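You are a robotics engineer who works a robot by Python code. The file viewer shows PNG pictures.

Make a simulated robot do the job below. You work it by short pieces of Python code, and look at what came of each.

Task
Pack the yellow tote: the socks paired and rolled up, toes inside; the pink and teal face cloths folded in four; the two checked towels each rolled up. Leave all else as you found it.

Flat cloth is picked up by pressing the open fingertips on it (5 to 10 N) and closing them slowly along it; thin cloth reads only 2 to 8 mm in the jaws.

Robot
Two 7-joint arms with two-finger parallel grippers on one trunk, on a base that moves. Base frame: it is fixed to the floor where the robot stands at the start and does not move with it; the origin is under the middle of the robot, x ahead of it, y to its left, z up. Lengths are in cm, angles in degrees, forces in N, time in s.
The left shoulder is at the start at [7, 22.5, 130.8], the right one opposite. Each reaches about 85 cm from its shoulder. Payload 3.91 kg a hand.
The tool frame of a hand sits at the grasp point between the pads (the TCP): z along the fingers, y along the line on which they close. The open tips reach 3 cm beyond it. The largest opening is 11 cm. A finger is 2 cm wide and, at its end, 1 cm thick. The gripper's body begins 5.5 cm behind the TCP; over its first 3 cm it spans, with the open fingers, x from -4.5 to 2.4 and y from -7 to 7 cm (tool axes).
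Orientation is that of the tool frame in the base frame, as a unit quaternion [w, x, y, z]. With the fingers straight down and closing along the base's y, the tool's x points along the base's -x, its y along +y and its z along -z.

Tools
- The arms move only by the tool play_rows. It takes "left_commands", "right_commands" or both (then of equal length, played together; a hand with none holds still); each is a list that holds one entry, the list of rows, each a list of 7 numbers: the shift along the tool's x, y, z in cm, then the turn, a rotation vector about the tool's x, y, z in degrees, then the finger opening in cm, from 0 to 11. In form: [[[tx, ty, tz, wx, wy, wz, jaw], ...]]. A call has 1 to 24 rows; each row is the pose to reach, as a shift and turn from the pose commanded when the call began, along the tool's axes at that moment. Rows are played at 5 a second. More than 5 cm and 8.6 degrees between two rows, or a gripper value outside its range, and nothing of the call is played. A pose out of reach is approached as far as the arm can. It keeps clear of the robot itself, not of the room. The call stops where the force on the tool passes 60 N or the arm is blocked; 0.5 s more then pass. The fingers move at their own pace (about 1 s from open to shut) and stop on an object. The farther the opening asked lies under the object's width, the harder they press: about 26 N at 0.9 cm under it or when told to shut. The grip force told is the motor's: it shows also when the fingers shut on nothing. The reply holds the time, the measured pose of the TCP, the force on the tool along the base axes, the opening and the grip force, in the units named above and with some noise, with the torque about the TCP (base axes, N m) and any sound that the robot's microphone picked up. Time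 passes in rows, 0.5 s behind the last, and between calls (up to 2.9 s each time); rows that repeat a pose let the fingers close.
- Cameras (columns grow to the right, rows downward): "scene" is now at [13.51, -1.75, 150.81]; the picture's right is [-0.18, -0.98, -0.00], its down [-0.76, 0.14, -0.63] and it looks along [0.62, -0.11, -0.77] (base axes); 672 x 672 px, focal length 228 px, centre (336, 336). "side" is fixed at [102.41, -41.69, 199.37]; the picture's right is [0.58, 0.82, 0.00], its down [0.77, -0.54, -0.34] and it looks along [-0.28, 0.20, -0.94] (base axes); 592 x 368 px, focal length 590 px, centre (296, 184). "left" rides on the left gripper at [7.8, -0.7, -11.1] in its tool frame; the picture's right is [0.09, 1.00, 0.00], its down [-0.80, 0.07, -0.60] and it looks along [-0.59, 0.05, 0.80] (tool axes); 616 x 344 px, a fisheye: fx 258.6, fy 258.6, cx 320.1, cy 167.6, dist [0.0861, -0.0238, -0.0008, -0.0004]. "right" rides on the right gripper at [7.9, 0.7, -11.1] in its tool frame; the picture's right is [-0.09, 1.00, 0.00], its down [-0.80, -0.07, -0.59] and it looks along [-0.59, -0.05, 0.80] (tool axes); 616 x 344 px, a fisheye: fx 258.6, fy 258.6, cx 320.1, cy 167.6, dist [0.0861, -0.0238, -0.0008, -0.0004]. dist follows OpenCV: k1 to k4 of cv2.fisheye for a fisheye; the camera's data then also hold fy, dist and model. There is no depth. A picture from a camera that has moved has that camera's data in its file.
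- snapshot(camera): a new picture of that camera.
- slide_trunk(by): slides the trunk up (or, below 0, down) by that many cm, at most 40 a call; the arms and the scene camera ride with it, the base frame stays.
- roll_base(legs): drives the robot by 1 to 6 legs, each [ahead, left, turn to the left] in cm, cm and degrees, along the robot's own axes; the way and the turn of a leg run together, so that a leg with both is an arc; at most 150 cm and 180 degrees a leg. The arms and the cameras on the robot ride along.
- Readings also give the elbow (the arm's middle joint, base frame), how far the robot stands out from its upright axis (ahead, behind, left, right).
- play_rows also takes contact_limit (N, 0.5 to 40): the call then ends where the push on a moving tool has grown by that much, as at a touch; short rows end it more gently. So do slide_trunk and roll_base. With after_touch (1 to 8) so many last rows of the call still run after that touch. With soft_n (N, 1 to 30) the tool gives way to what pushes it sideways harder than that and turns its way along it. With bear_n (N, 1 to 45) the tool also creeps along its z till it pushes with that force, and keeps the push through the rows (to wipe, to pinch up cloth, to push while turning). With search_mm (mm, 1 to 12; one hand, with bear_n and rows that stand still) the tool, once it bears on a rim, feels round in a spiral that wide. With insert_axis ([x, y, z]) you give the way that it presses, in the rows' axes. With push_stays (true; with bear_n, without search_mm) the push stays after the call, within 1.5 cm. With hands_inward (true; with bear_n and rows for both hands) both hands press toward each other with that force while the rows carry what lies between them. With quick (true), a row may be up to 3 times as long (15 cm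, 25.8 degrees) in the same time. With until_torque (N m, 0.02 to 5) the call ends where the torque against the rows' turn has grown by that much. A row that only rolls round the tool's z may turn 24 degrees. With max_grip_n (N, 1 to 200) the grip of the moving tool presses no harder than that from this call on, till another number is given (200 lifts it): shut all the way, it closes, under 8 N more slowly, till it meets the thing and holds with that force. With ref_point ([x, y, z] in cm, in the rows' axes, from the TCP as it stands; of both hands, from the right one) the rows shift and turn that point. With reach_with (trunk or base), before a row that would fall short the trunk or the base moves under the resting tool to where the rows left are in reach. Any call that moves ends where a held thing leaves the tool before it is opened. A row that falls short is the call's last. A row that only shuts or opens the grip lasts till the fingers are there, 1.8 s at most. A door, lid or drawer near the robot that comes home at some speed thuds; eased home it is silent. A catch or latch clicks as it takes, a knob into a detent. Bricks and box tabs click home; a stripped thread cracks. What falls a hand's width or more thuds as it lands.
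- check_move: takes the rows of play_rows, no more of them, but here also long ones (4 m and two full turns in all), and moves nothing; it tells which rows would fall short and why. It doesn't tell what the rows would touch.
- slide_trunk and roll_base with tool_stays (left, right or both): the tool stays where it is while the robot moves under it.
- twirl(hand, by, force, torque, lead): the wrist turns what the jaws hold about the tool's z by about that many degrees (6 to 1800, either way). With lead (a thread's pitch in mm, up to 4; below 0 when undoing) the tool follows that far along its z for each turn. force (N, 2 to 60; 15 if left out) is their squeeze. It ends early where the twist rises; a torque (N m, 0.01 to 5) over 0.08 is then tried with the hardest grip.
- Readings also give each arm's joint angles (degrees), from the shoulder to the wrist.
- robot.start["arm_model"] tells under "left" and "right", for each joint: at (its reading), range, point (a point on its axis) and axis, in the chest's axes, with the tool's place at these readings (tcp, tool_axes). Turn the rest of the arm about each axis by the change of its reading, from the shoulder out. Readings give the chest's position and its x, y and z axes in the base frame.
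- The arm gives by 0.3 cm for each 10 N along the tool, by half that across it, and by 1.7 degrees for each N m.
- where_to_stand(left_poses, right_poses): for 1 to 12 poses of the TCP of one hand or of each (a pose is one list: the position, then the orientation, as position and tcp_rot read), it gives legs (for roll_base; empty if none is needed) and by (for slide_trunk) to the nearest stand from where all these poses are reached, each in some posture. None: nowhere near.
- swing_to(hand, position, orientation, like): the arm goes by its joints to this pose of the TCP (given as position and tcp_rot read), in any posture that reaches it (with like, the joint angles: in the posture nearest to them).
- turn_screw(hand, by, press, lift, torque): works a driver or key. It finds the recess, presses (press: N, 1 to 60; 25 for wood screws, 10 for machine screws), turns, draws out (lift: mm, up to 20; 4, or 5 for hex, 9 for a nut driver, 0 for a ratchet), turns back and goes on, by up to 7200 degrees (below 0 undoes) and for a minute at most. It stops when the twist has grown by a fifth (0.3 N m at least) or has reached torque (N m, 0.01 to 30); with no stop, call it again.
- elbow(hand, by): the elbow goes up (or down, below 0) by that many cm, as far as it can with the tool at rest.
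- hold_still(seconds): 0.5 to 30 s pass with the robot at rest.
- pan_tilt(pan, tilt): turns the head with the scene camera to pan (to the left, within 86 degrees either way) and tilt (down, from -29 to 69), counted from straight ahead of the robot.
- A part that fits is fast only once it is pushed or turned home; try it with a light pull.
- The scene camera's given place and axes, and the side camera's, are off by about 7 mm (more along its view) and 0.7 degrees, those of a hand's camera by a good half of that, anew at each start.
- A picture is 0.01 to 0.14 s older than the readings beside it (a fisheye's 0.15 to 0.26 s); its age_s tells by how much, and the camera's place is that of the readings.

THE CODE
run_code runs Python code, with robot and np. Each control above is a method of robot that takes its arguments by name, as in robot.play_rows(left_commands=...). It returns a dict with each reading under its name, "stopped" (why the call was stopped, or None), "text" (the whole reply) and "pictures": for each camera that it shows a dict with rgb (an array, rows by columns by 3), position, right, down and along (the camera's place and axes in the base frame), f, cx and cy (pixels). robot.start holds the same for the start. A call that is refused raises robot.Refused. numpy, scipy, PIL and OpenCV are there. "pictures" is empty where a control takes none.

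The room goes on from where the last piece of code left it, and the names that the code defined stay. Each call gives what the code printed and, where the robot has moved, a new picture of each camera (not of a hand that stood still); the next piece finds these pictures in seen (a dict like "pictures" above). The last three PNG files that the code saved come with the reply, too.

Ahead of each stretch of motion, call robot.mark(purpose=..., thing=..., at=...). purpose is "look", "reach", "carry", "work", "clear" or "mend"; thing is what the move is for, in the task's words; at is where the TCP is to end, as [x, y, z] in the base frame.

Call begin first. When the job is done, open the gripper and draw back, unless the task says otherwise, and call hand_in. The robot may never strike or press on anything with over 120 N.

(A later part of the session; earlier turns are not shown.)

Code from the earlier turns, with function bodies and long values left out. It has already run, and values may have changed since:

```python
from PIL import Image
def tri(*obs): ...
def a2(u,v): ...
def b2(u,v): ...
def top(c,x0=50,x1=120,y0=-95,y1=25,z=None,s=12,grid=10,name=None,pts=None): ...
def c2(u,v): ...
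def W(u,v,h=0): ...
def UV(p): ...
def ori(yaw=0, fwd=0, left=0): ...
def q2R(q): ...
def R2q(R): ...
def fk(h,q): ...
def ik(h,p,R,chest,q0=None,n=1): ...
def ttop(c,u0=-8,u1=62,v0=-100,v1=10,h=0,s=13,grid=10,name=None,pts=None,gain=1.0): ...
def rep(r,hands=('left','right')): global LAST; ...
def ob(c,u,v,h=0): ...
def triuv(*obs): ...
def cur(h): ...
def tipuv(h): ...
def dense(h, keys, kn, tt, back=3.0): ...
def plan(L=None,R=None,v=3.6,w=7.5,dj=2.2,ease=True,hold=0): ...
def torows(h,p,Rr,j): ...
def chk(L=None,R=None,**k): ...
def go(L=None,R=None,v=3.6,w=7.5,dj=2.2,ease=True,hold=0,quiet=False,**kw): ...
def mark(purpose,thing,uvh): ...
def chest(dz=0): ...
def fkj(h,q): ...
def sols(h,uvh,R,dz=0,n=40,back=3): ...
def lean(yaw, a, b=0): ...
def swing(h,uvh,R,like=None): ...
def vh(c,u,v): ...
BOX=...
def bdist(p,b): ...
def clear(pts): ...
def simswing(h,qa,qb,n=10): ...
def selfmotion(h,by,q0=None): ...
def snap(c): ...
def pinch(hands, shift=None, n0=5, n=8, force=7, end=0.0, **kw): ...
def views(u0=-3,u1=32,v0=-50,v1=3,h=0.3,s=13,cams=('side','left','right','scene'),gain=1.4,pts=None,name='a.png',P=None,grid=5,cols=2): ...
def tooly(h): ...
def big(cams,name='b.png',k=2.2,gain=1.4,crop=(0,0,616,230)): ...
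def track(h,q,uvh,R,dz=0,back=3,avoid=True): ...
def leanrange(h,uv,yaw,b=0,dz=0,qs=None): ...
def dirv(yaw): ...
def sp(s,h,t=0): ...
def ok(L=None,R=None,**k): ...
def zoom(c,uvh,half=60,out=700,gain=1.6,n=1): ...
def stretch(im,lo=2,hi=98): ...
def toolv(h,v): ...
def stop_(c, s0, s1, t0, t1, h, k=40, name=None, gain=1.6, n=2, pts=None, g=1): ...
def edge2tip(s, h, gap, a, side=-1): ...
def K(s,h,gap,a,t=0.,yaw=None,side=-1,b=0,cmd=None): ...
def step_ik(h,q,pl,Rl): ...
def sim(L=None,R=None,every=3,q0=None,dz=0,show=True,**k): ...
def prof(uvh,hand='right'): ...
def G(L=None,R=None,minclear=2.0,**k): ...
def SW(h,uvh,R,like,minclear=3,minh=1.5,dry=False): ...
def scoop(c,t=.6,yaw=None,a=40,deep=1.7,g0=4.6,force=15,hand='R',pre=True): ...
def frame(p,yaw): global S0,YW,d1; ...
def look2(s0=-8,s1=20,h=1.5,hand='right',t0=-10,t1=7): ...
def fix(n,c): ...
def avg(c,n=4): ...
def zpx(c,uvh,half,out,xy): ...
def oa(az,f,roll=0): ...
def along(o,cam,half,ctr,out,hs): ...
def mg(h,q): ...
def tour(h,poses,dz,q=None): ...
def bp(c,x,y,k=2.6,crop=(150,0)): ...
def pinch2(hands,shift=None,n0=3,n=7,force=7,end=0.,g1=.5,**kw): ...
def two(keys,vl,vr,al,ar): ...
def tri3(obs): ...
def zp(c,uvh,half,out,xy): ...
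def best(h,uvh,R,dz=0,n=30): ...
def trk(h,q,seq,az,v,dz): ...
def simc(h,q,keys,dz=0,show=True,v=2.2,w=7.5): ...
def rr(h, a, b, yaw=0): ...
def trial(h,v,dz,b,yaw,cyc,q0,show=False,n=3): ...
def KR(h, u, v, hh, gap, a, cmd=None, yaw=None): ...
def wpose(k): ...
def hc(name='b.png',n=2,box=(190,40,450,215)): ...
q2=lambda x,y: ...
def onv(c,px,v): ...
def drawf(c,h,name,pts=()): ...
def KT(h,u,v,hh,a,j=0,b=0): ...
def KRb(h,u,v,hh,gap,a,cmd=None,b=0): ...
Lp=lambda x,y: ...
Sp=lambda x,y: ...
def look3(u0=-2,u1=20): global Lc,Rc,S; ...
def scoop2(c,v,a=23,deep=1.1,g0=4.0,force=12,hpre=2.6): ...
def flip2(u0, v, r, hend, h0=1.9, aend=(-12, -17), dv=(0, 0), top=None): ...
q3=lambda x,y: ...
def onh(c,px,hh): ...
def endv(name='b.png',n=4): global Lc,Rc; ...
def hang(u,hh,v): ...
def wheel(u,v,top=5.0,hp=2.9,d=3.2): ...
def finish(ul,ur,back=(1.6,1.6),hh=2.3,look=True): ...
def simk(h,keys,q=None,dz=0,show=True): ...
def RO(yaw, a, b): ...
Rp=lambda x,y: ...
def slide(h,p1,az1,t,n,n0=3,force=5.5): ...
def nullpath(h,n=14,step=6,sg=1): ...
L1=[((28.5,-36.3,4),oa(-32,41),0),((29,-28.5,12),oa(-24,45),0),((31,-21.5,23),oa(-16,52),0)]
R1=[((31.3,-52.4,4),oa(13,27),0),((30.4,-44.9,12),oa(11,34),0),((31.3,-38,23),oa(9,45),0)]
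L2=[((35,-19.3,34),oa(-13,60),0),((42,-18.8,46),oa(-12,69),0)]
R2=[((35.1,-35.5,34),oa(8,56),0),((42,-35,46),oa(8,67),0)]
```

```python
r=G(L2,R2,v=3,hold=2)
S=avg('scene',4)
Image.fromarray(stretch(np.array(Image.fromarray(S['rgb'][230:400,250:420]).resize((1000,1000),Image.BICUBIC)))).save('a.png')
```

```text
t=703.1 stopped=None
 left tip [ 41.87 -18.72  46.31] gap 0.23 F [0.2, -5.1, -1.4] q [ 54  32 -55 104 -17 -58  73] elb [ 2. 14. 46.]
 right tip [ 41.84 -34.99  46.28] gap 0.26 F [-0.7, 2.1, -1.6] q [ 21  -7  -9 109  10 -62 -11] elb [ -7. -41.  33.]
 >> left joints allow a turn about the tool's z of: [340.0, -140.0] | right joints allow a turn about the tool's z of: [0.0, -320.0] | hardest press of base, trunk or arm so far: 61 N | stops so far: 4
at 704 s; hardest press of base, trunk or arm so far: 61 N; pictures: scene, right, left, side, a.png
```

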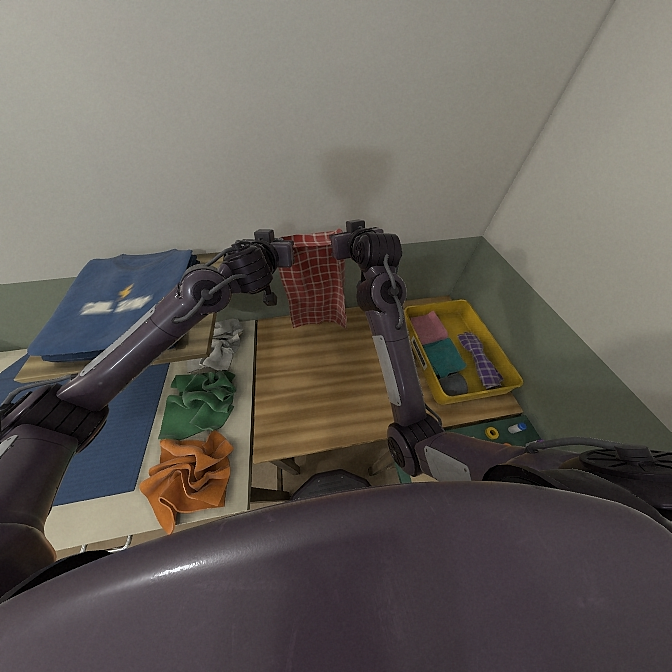

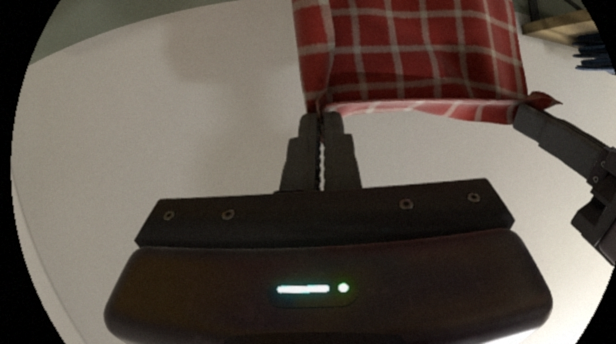

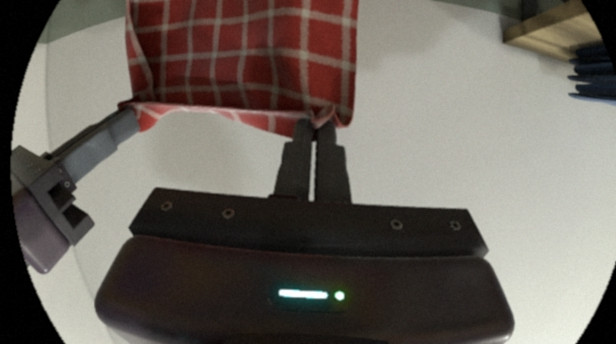

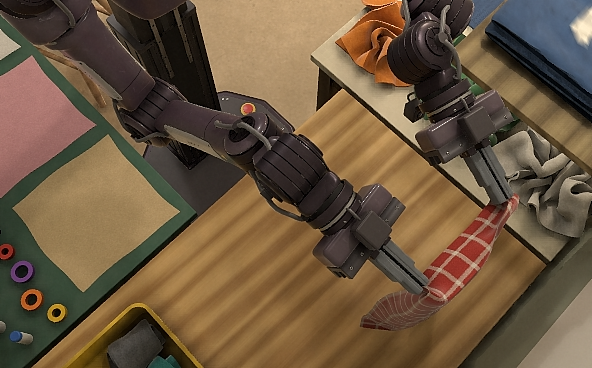

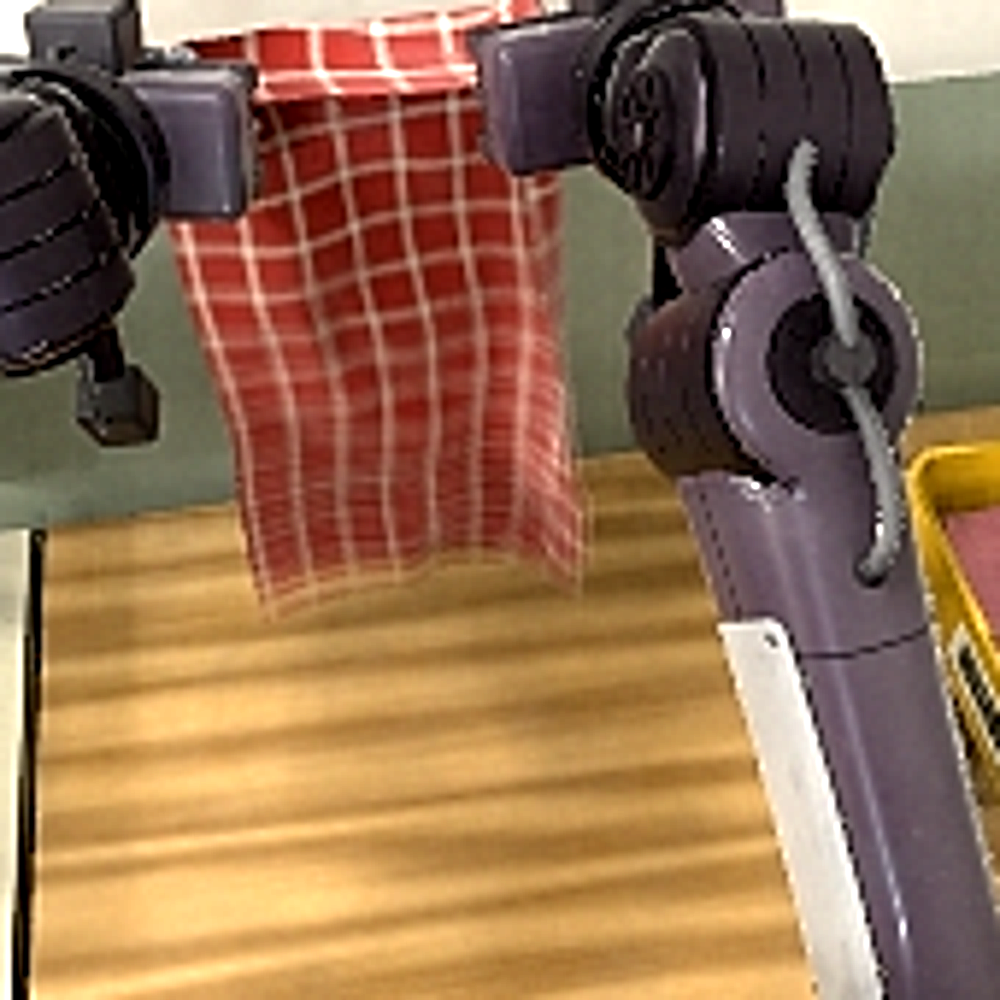

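```python
S=avg('scene',4);D=avg('side',4)
a=np.array(Image.fromarray(S['rgb'][270:340,280:360]).resize((800,700),Image.BICUBIC))
b=np.array(Image.fromarray(D['rgb'][190:350,350:530]).resize((788,700),Image.BICUBIC))
Image.fromarray(np.hstack([stretch(a),stretch(b)])).save('a.png')
```

```text
at 707 s; hardest press of base, trunk or arm so far: 61 N; pictures: a.png
```

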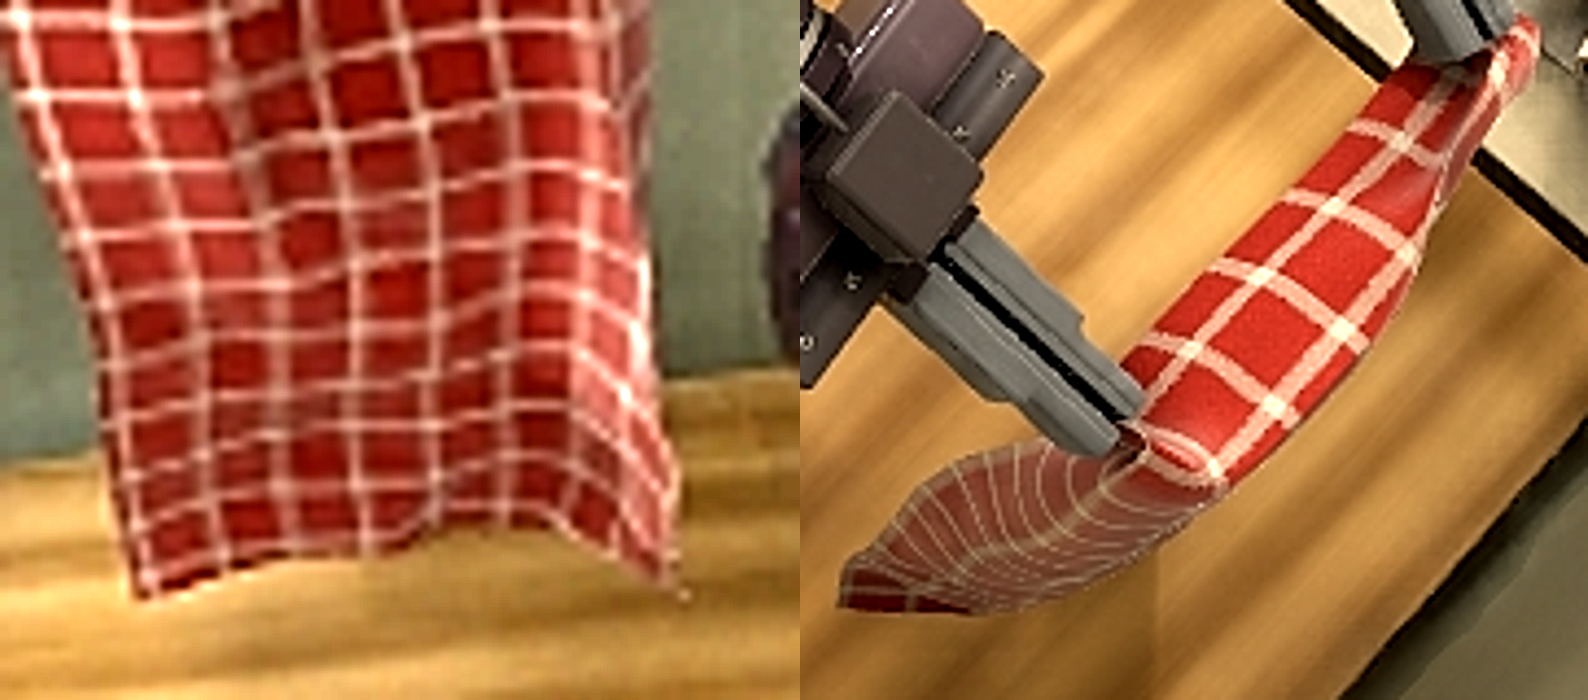

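```python
print(tri3([(S,(348.5,329.5)),(D,(358.8,328.5))]))
for hh in (2,4,6,8): print(hh,onh(D,(358.8,328.5),hh),onh(S,(348.5,329.5),hh),onh(S,(293.3,329.7),hh),onh(S,(330,322),hh),onh(D,(389,330),hh))
```

```text
(array([ 39.43, -37.97,   5.87]), [0.17, 0.17])
2 [ 39.49 -37.23   2.  ] [ 42.11 -38.88   2.  ] [ 45.99 -15.87   2.  ] [ 47.44 -31.8    2.  ] [ 43.84 -33.23   2.  ]
4 [ 39.5  -37.53   4.  ] [ 40.68 -38.49   4.  ] [ 44.46 -16.07   4.  ] [ 45.87 -31.59   4.  ] [ 43.77 -33.6    4.  ]
6 [ 39.51 -37.83   6.  ] [ 39.25 -38.1    6.  ] [ 42.92 -16.28   6.  ] [ 44.3  -31.39   6.  ] [ 43.71 -33.97   6.  ]
8 [ 39.52 -38.13   8.  ] [ 37.82 -37.71   8.  ] [ 41.39 -16.48   8.  ] [ 42.73 -31.18   8.  ] [ 43.64 -34.34   8.  ]
at 707 s; hardest press of base, trunk or arm so far: 61 N; pictures: none, as the robot has not moved
```

```python
vl0,vr0=-18.9,-35.1
path=[(42.3,42.5,66),(39.5,38,60),(31,30,50),(19,18.5,35),(9,10.3,19),(4.5,8.3,10)]
L3=[((u,vl0,h),oa(-11,t+1),0) for u,h,t in path]
R3=[((u,vr0,h),oa(8,t),0) for u,h,t in path]
print(ok(L3,R3,v=2.6))
o=sim(L3,R3,every=3,v=2.6)
fold=[(7.5,7.3,-3),(11.5,4.2,-15)]
L4=[((u,vl0,h),oa(-11,t+1),0) for u,h,t in fold]
R4=[((u,vr0,h),oa(8,t),0) for u,h,t in fold]
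print(ok(L3+L4,R3+R4,v=2.6))
o=sim(L3+L4,R3+R4,every=30,v=2.6)
```

```text
22 rows: every row is in reach
l 0 err 0.0 [ 54  31 -57 101 -15 -57  72] elb [ 2. 14. 45.] (7.7, 'Lstack', 2)
l 3 err 0.0 [ 48  30 -57 102 -19 -59  74] elb [ 1. 14. 43.] (6.9, 'Lstack', 2)
l 6 err 0.0 [ 41  32 -57 108 -23 -64  78] elb [-2. 15. 41.] (8.2, 'Lstack', 2)
l 9 err 0.0 [ 34  34 -58 112 -25 -68  80] elb [-4. 16. 40.] (10.4, 'Lstack', 2)
l 12 err 0.0 [ 29  35 -62 114 -24 -70  82] elb [-7. 16. 38.] (11.8, 'Lshelf', 3)
l 15 err 0.0 [ 22  34 -62 114 -27 -71  84] elb [-9. 16. 37.] (13.3, 'Lshelf', 3)
l 18 err 0.0 [ 12  31 -58 111 -33 -74  85] elb [-13.  14.  35.] (15.1, 'Lshelf', 3)
l 21 err 0.0 [ -2  21 -44 109 -46 -80  82] elb [-19.  10.  32.] (16.8, 'Lshelf', 3)
left worst (6.8, 'Lstack', 2)
r 0 err 0.0 [ 20  -8  -8 107   8 -60 -10] elb [ -8. -40.  33.] (24.9, 'Rshelf', 0)
r 3 err 0.0 [ 13  -6  -9 108   8 -61  -9] elb [-11. -41.  32.] (23.7, 'Rshelf', 0)
r 6 err 0.0 [  4  -3 -12 114  12 -64 -10] elb [-16. -43.  31.] (21.7, 'Rshelf', 0)
r 9 err 0.0 [ -6   1 -16 119  16 -66  -9] elb [-21. -45.  30.] (19.3, 'Rshelf', 1)
r 12 err 0.0 [-14   4 -19 121  19 -65  -9] elb [-25. -46.  31.] (17.4, 'Rshelf', 1)
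r 15 err 0.0 [-21   7 -22 121  22 -66  -9] elb [-28. -48.  32.] (15.8, 'Rshelf', 1)
r 18 err 0.0 [-26   9 -24 119  25 -69  -8] elb [-31. -49.  33.] (14.8, 'Rshelf', 1)
r 21 err 0.0 [-27  12 -28 117  29 -77  -7] elb [-31. -50.  33.] (13.3, 'Rshelf', 1)
right worst (13.3, 'Rshelf', 1)
26 rows: every row is in reach
l 0 err 0.0 [ 54  31 -57 101 -15 -57  72] elb [ 2. 14. 45.] (7.7, 'Lstack', 2)
l 25 err 3.0 [  6  -3 -29  77  13 -98   5] elb [-15.  -2.  31.] (14.3, 'Lshelf', 3)
left worst (6.8, 'Lstack', 2)
r 0 err 0.0 [ 20  -8  -8 107   8 -60 -10] elb [ -8. -40.  33.] (24.9, 'Rshelf', 0)
r 25 err 0.0 [   2    0  -21   83   23 -100  -10] elb [-17. -44.  30.] (15.1, 'table', 4)
right worst (13.4, 'Rshelf', 1)
at 707 s; hardest press of base, trunk or arm so far: 61 N; pictures: scene, side
```

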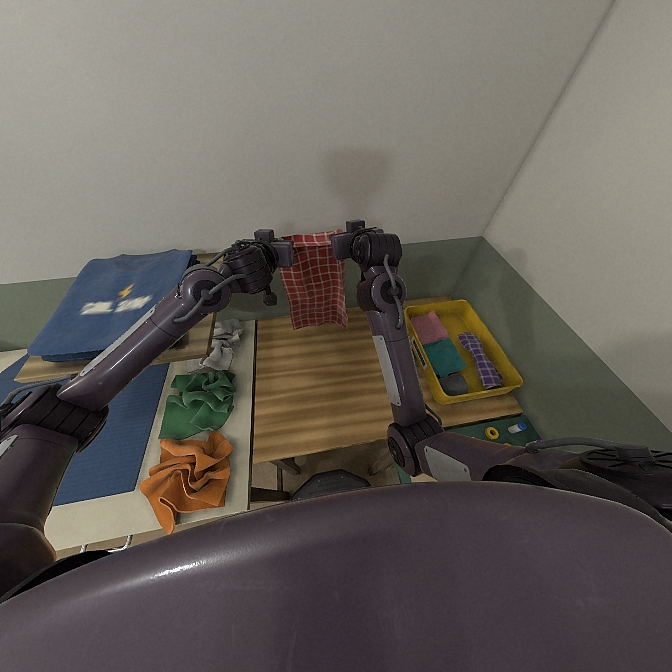

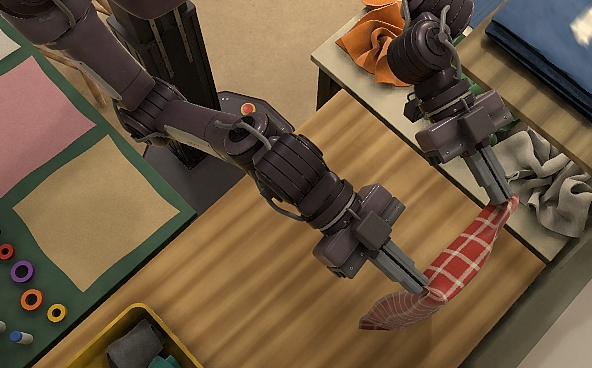

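```python
mark('work','red checked towel: lay it out flat',(4.5,-27,8.3))
r=G(L3[:3],R3[:3],v=2.6)
views(22,56,-44,-10,0.2,20,cams=('side','scene'),gain=1.3)
```

```text
t=708.9 stopped=None
 left tip [ 31.05 -18.93  29.95] gap 0.23 F [-0.5, -5.2, 1.1] q [ 38  34 -58 111 -22 -66  78] elb [-3. 15. 41.]
 right tip [ 31.06 -35.11  29.94] gap 0.26 F [-0.2, 4.5, 0.3] q [ -1   0 -15 117  13 -65  -7] elb [-18. -45.  30.]
 >> left joints allow a turn about the tool's z of: [350.0, -180.0] | right joints allow a turn about the tool's z of: [20.0, -320.0] | hardest press of base, trunk or arm so far: 61 N | stops so far: 4
at 710 s; hardest press of base, trunk or arm so far: 61 N; pictures: scene, right, left, side, a.png
```

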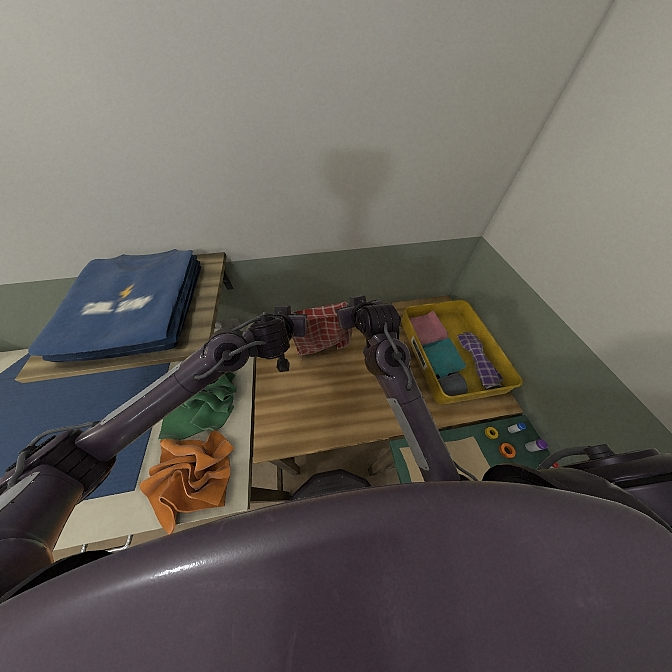

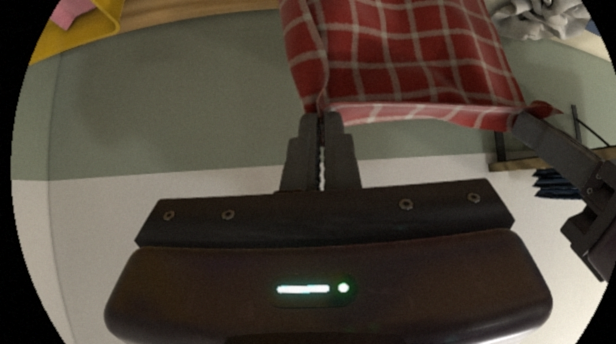

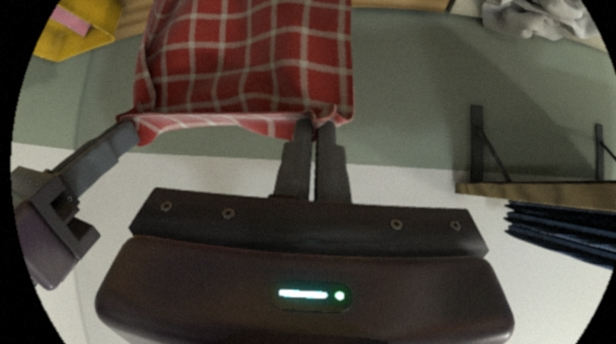

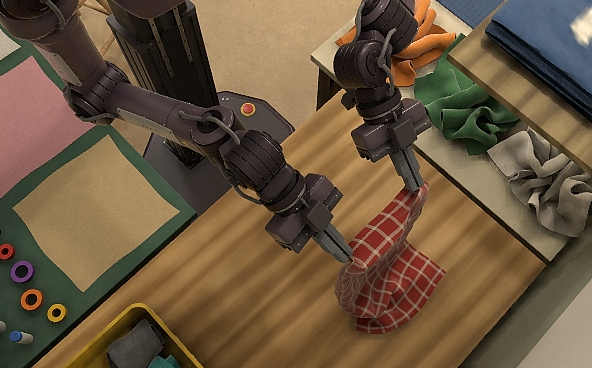

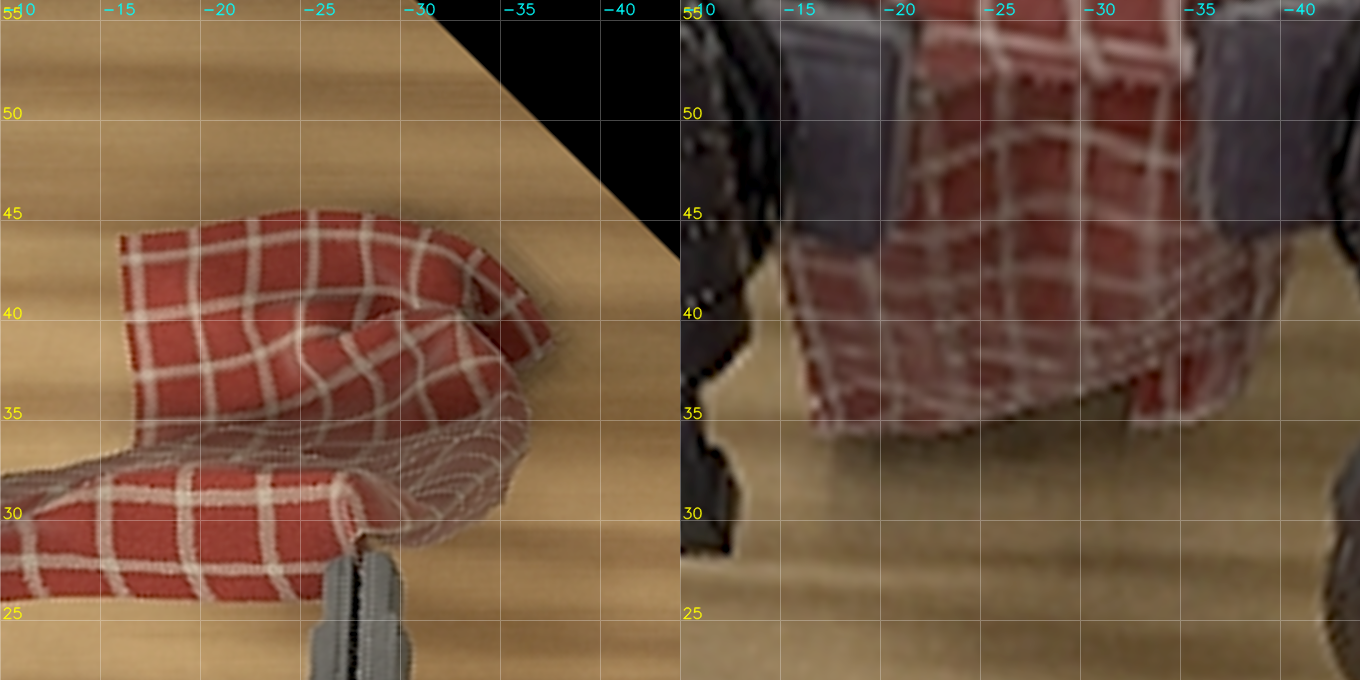

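```python
pth=[(28.5,31,49),(25.5,31,47)]
Lk=[((u,vl0,h),oa(-11,t+1),0) for u,h,t in pth]
Rk=[((u,vr0,h),oa(8,t),0) for u,h,t in pth]
r=G(Lk,Rk,v=2.2)
views(18,52,-44,-10,0.2,20,cams=('side','scene'),gain=1.3)
```

```text
t=711.5 stopped=None
 left tip [ 25.53 -18.85  31.01] gap 0.23 F [1.4, -6.2, 1.3] q [ 27  31 -47 120 -33 -75  80] elb [-7. 14. 37.]
 right tip [ 25.56 -35.11  31.07] gap 0.26 F [-0.9, 3.6, -0.2] q [ -5   9 -22 127  21 -73  -6] elb [-21. -49.  31.]
 >> left joints allow a turn about the tool's z of: [360.0, -210.0] | right joints allow a turn about the tool's z of: [70.0, -300.0] | hardest press of base, trunk or arm so far: 61 N | stops so far: 4
at 712 s; hardest press of base, trunk or arm so far: 61 N; pictures: scene, right, left, side, a.png
```

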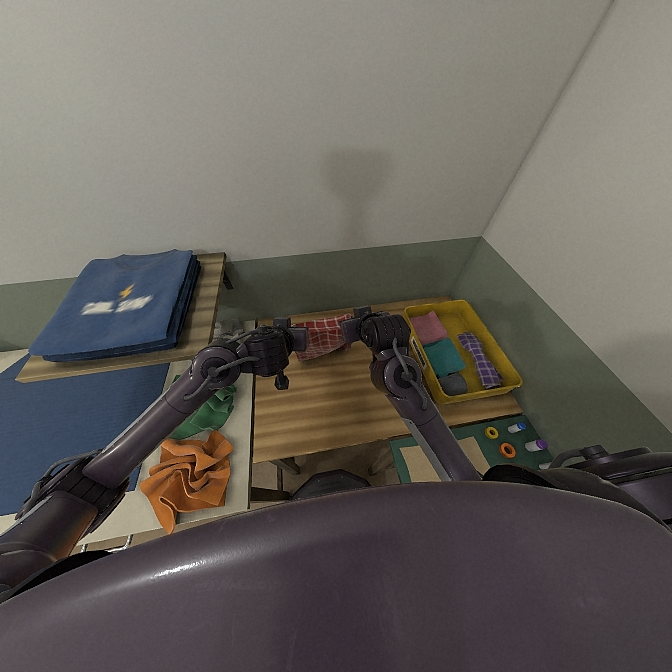

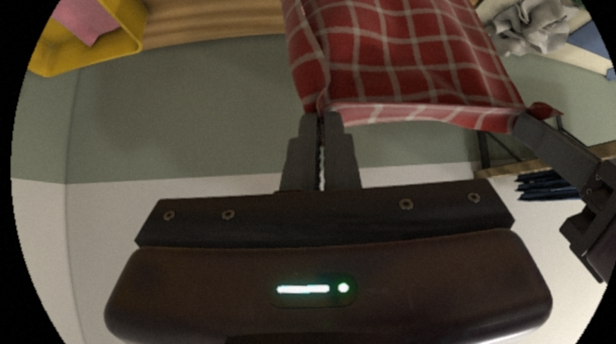

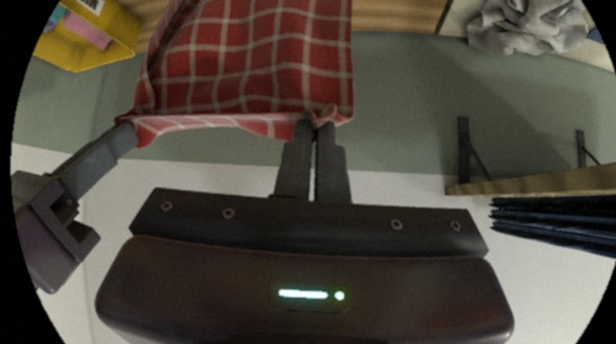

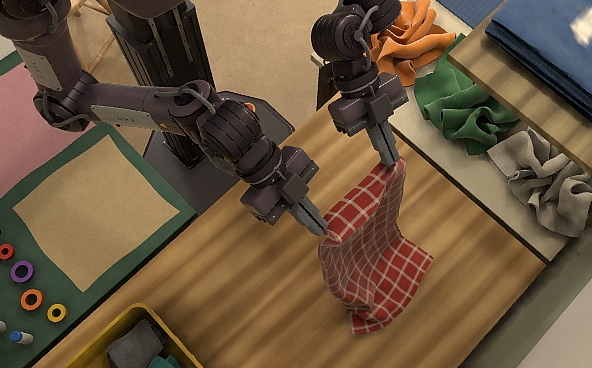

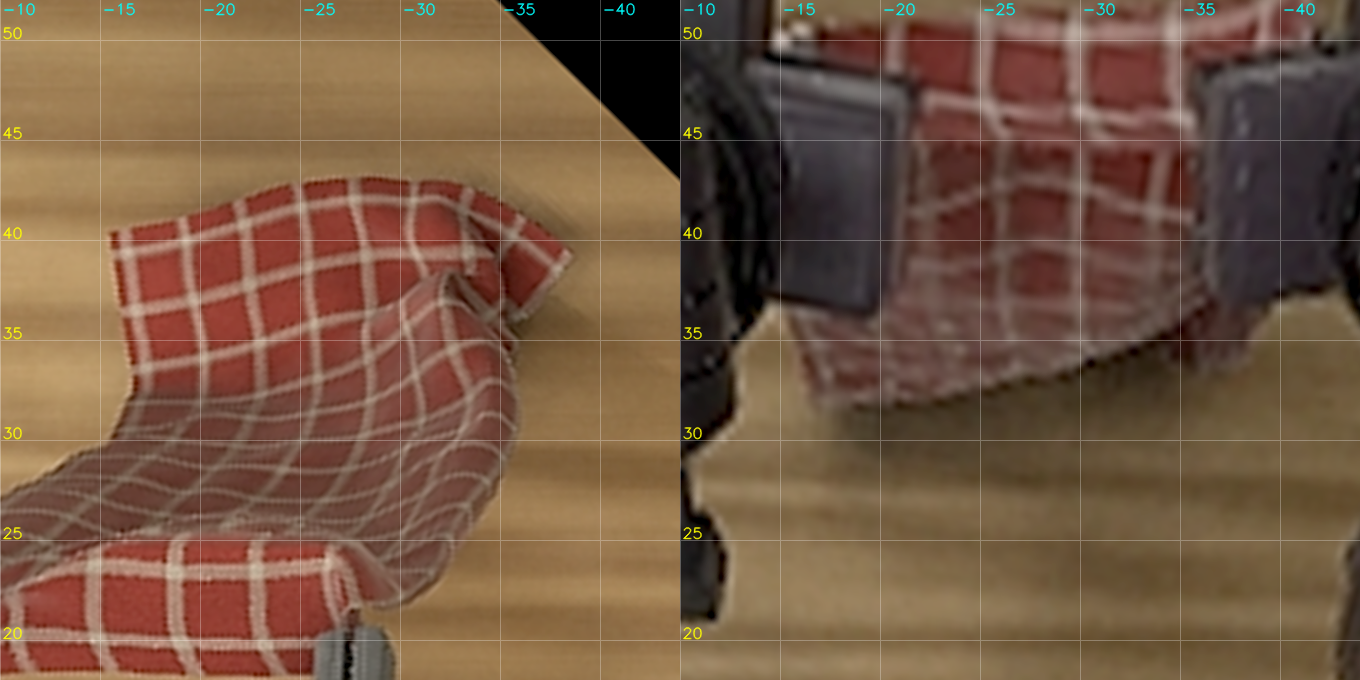

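```python
pth=[(21,26.5,42,1.0),(14.5,20,32,2.2)]
Lk=[((u,vl0+dv,h),oa(-11,t+1),0) for u,h,t,dv in pth]
Rk=[((u,vr0+dv,h),oa(8,t),0) for u,h,t,dv in pth]
o=sim(Lk,Rk,v=2.4,every=3)
r=G(Lk,Rk,v=2.4)
views(10,46,-44,-10,0.2,20,cams=('side','scene'),gain=1.3)
```

```text
l 0 err 0.0 [ 26  32 -49 120 -33 -75  80] elb [-7. 15. 37.] (12.8, 'Lstack', 2)
l 3 err 0.0 [ 22  36 -52 123 -31 -74  83] elb [-9. 17. 37.] (13.8, 'Lstack', 3)
l 6 err 0.0 [ 14  36 -51 123 -34 -75  83] elb [-13.  17.  36.] (14.6, 'Lshelf', 3)
l 7 err 0.0 [ 13  36 -50 123 -34 -75  83] elb [-13.  17.  36.] (14.6, 'Lshelf', 3)
left worst (12.8, 'Lstack', 2)
r 0 err 0.0 [ -7   9 -22 127  21 -72  -5] elb [-21. -49.  31.] (15.0, 'Rshelf', 1)
r 3 err 0.0 [-11  17 -29 128  28 -71  -2] elb [-24. -52.  32.] (11.1, 'Rshelf', 1)
r 6 err 0.0 [-14  22 -36 127  34 -72   0] elb [-25. -55.  33.] (8.8, 'Rshelf', 1)
r 7 err 0.0 [-14  22 -37 127  34 -73   0] elb [-25. -55.  33.] (8.6, 'Rshelf', 1)
right worst (8.6, 'Rshelf', 1)
t=714.2 stopped=None
 left tip [ 14.38 -16.69  20.07] gap 0.23 F [2.5, -6.1, 1.5] q [ 12  36 -50 124 -37 -75  85] elb [-13.  17.  36.]
 right tip [ 14.45 -32.9   20.01] gap 0.26 F [-1.1, 4.0, -0.8] q [-12  25 -40 127  36 -74   2] elb [-24. -56.  33.]
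 >> left joints allow a turn about the tool's z of: [360.0, -220.0] | right joints allow a turn about the tool's z of: [90.0, -350.0] | hardest press of base, trunk or arm so far: 61 N | stops so far: 4
at 714 s; hardest press of base, trunk or arm so far: 61 N; pictures: scene, right, left, side, a.png
```

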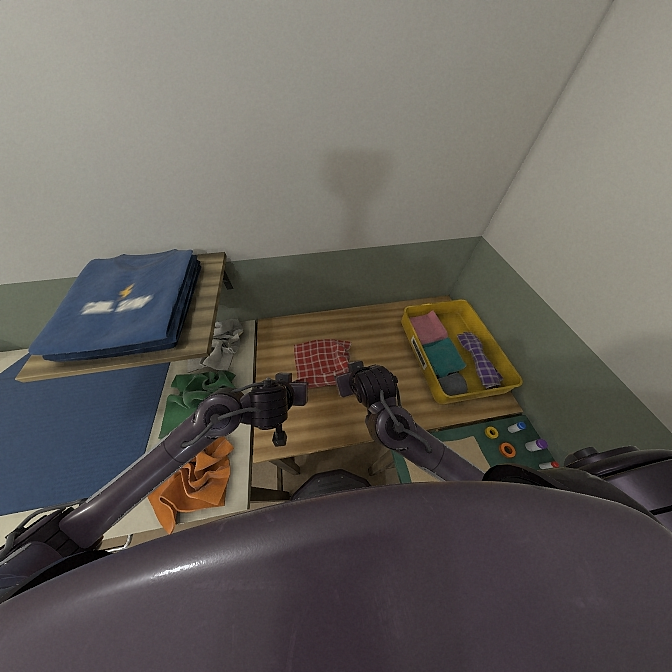

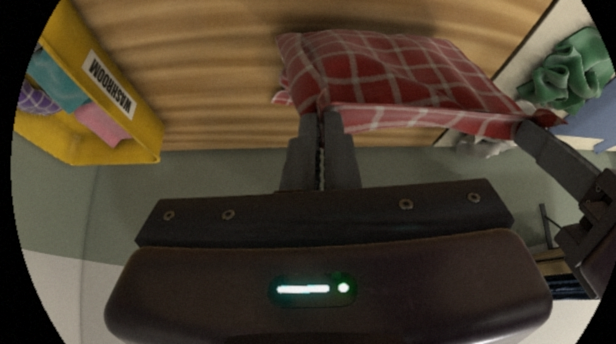

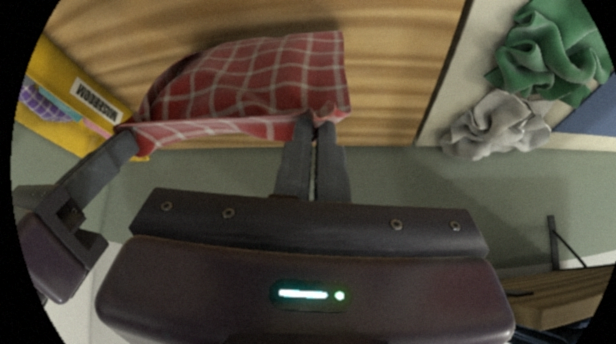

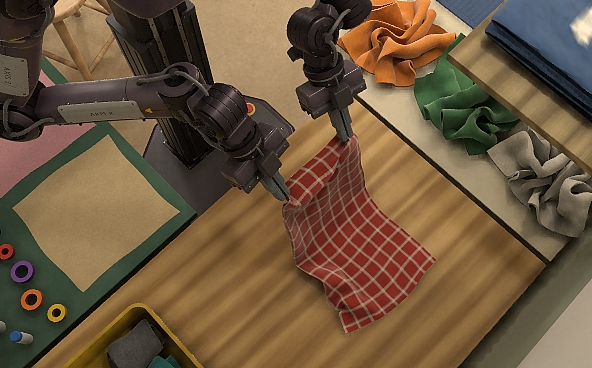

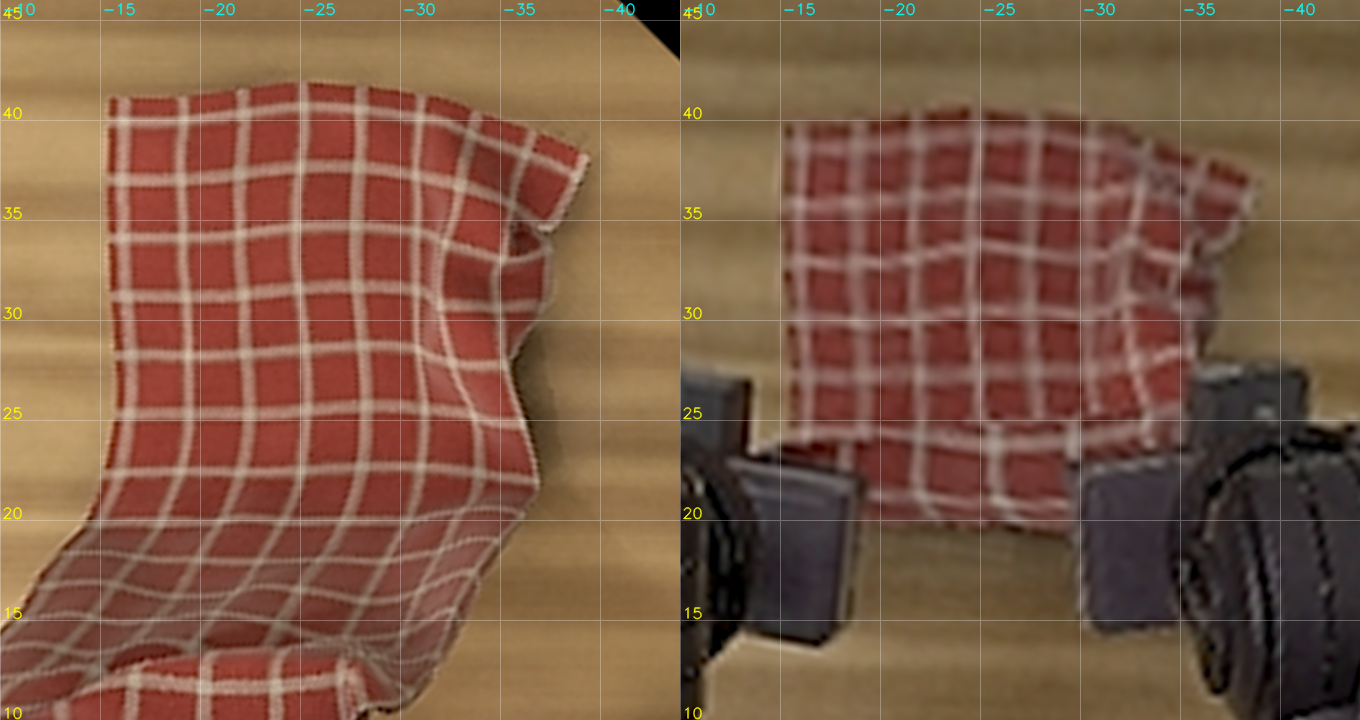

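```python
pth=[(9,13.5,21,2.0),(4.3,8.3,9,1.7)]
L3=[((u,vl0+dv,h),oa(-11,t+1),0) for u,h,t,dv in pth]
R3=[((u,vr0+dv,h),oa(8,t),0) for u,h,t,dv in pth]
print(ok(L3,R3,v=2.4))
o=sim(L3,R3,v=2.4,every=1)
```

```text
8 rows: every row is in reach
l 0 err 0.0 [ 12  36 -50 123 -37 -75  85] elb [-14.  16.  36.] (14.6, 'Lshelf', 3)
l 1 err 0.0 [ 10  35 -50 122 -37 -75  85] elb [-14.  16.  35.] (14.8, 'Lshelf', 3)
l 2 err 0.0 [  8  34 -50 120 -39 -76  85] elb [-15.  16.  35.] (15.0, 'Lshelf', 3)
l 3 err 0.0 [  5  32 -48 118 -40 -76  85] elb [-16.  15.  34.] (15.2, 'Lshelf', 3)
l 4 err 0.0 [  2  29 -46 116 -42 -77  84] elb [-18.  14.  34.] (15.4, 'Lshelf', 3)
l 5 err 0.0 [ -1  26 -43 114 -45 -78  83] elb [-19.  12.  33.] (15.6, 'Lshelf', 3)
l 6 err 0.0 [ -4  22 -40 111 -48 -80  81] elb [-20.  11.  32.] (15.9, 'Lshelf', 3)
l 7 err 0.0 [ -5  21 -39 110 -49 -80  81] elb [-21.  10.  32.] (16.0, 'Lshelf', 3)
left worst (14.6, 'Lshelf', 3)
r 0 err 0.0 [-14  23 -38 126  34 -73   1] elb [-25. -55.  33.] (8.2, 'Rshelf', 1)
r 1 err 0.0 [-16  22 -37 125  34 -73   1] elb [-26. -55.  33.] (8.6, 'Rshelf', 1)
r 2 err 0.0 [-18  21 -37 124  33 -74   1] elb [-27. -54.  33.] (9.1, 'Rshelf', 1)
r 3 err 0.0 [-20  20 -36 123  32 -74   1] elb [-28. -54.  33.] (9.7, 'Rshelf', 1)
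r 4 err 0.0 [-21  18 -35 121  31 -75   0] elb [-29. -53.  33.] (10.3, 'Rshelf', 1)
r 5 err 0.0 [-22  17 -34 119  30 -77   0] elb [-29. -52.  33.] (11.0, 'Rshelf', 1)
r 6 err 0.0 [-23  15 -33 117  29 -79  -1] elb [-30. -52.  33.] (11.8, 'Rshelf', 1)
r 7 err 0.0 [-23  14 -32 116  29 -80  -1] elb [-30. -51.  33.] (12.2, 'Rshelf', 1)
right worst (8.2, 'Rshelf', 1)
at 714 s; hardest press of base, trunk or arm so far: 61 N; pictures: scene, side
```

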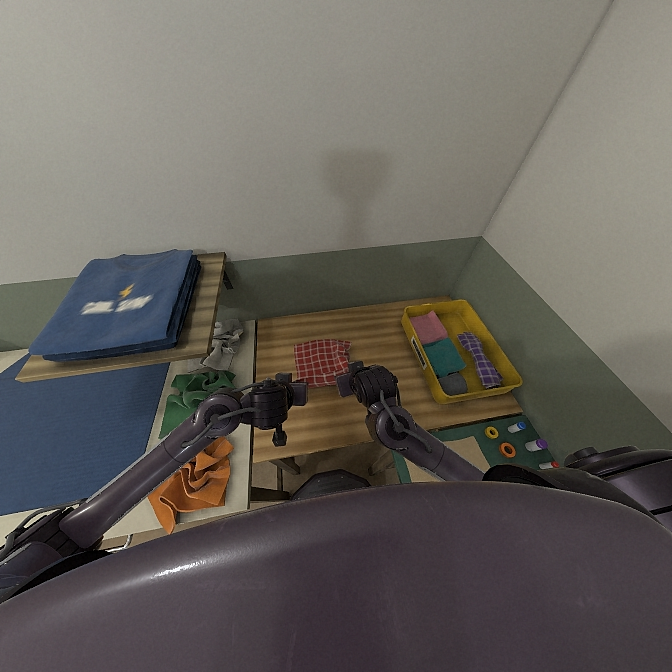

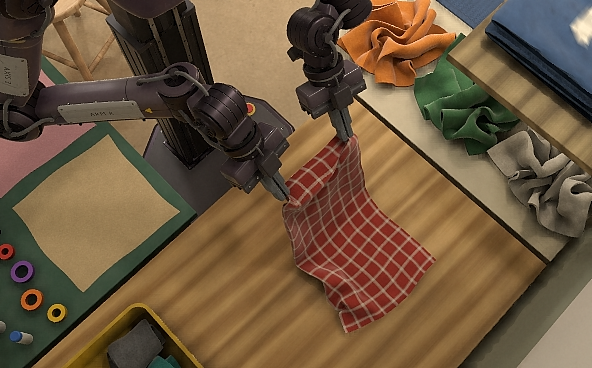

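```python
r=G(L3,R3,v=2.4)
views(-2,46,-44,-10,0.2,18,cams=('side','scene'),gain=1.3)
hc()
```

```text
t=716.8 stopped=None
 left tip [  4.27 -17.22   8.3 ] gap 0.20 F [0.7, -5.6, 0.5] q [ -6  21 -38 110 -49 -80  80] elb [-21.  10.  32.]
 right tip [  4.27 -33.32   8.3 ] gap 0.26 F [-0.7, 3.2, 0.0] q [-23  15 -34 116  29 -80   0] elb [-30. -52.  33.]
 >> left joints allow a turn about the tool's z of: [350.0, -220.0] | right joints allow a turn about the tool's z of: [100.0, -340.0] | hardest press of base, trunk or arm so far: 61 N | stops so far: 4
at 717 s; hardest press of base, trunk or arm so far: 61 N; pictures: scene, right, left, side, a.png, b.png
```

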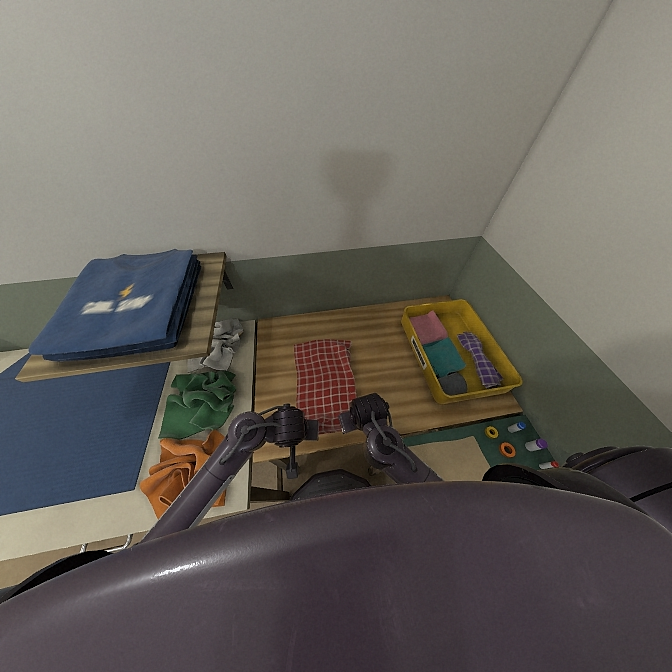

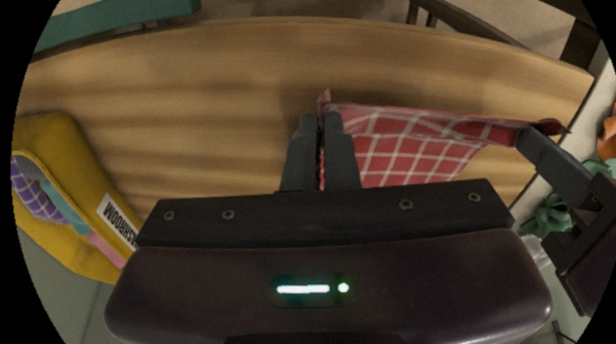

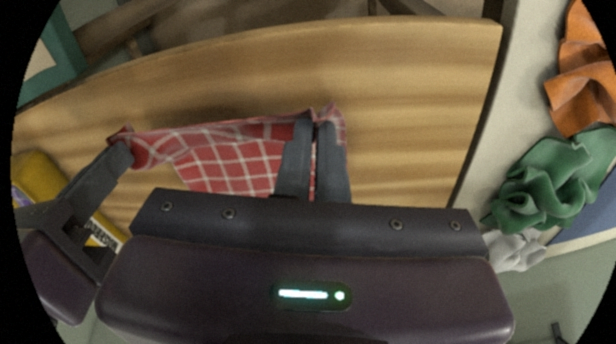

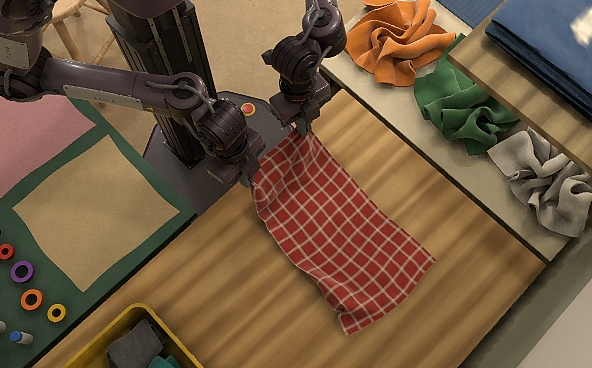

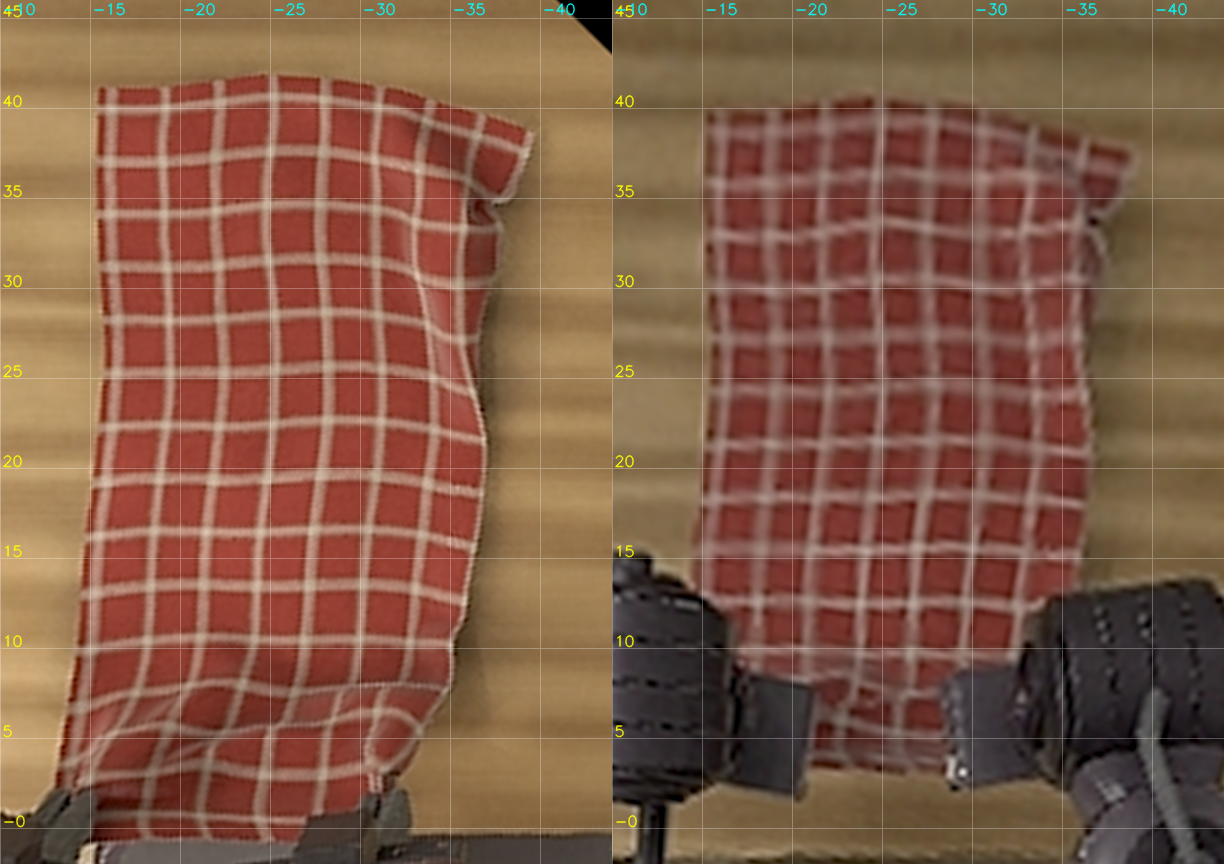

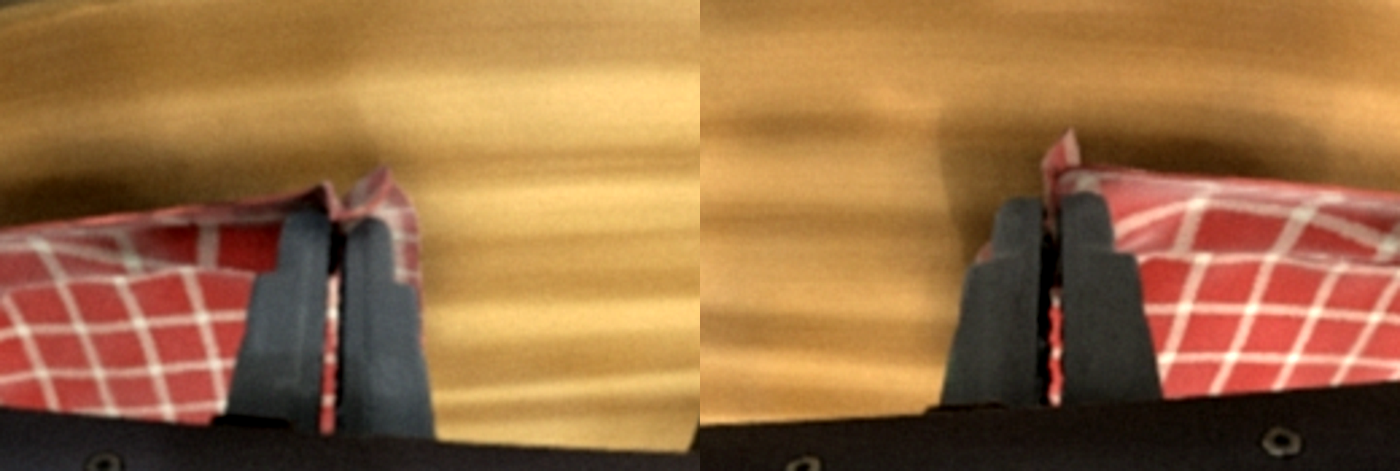

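```python
D=avg('side',8);S=avg('scene',8)
print(UV(np.array(D['position'])),UV(np.array(S['position'])))
a=ttop(D,2,44,-43,-27,0.5,28,0,gain=1.5);b=ttop(S,2,44,-43,-27,0.5,28,0,gain=1.5)
Image.fromarray(np.hstack([stretch(a),stretch(b)])).save('a.png')
Image.fromarray(stretch(np.array(Image.fromarray(D['rgb'][140:345,235:380]).resize((870,1230),Image.LANCZOS)))).save('b.png')
```

```text
[ 39.97358754 -54.97186174 120.17      ] [-13.97015932 -23.83301594  79.71      ]
at 717 s; hardest press of base, trunk or arm so far: 61 N; pictures: a.png, b.png
```

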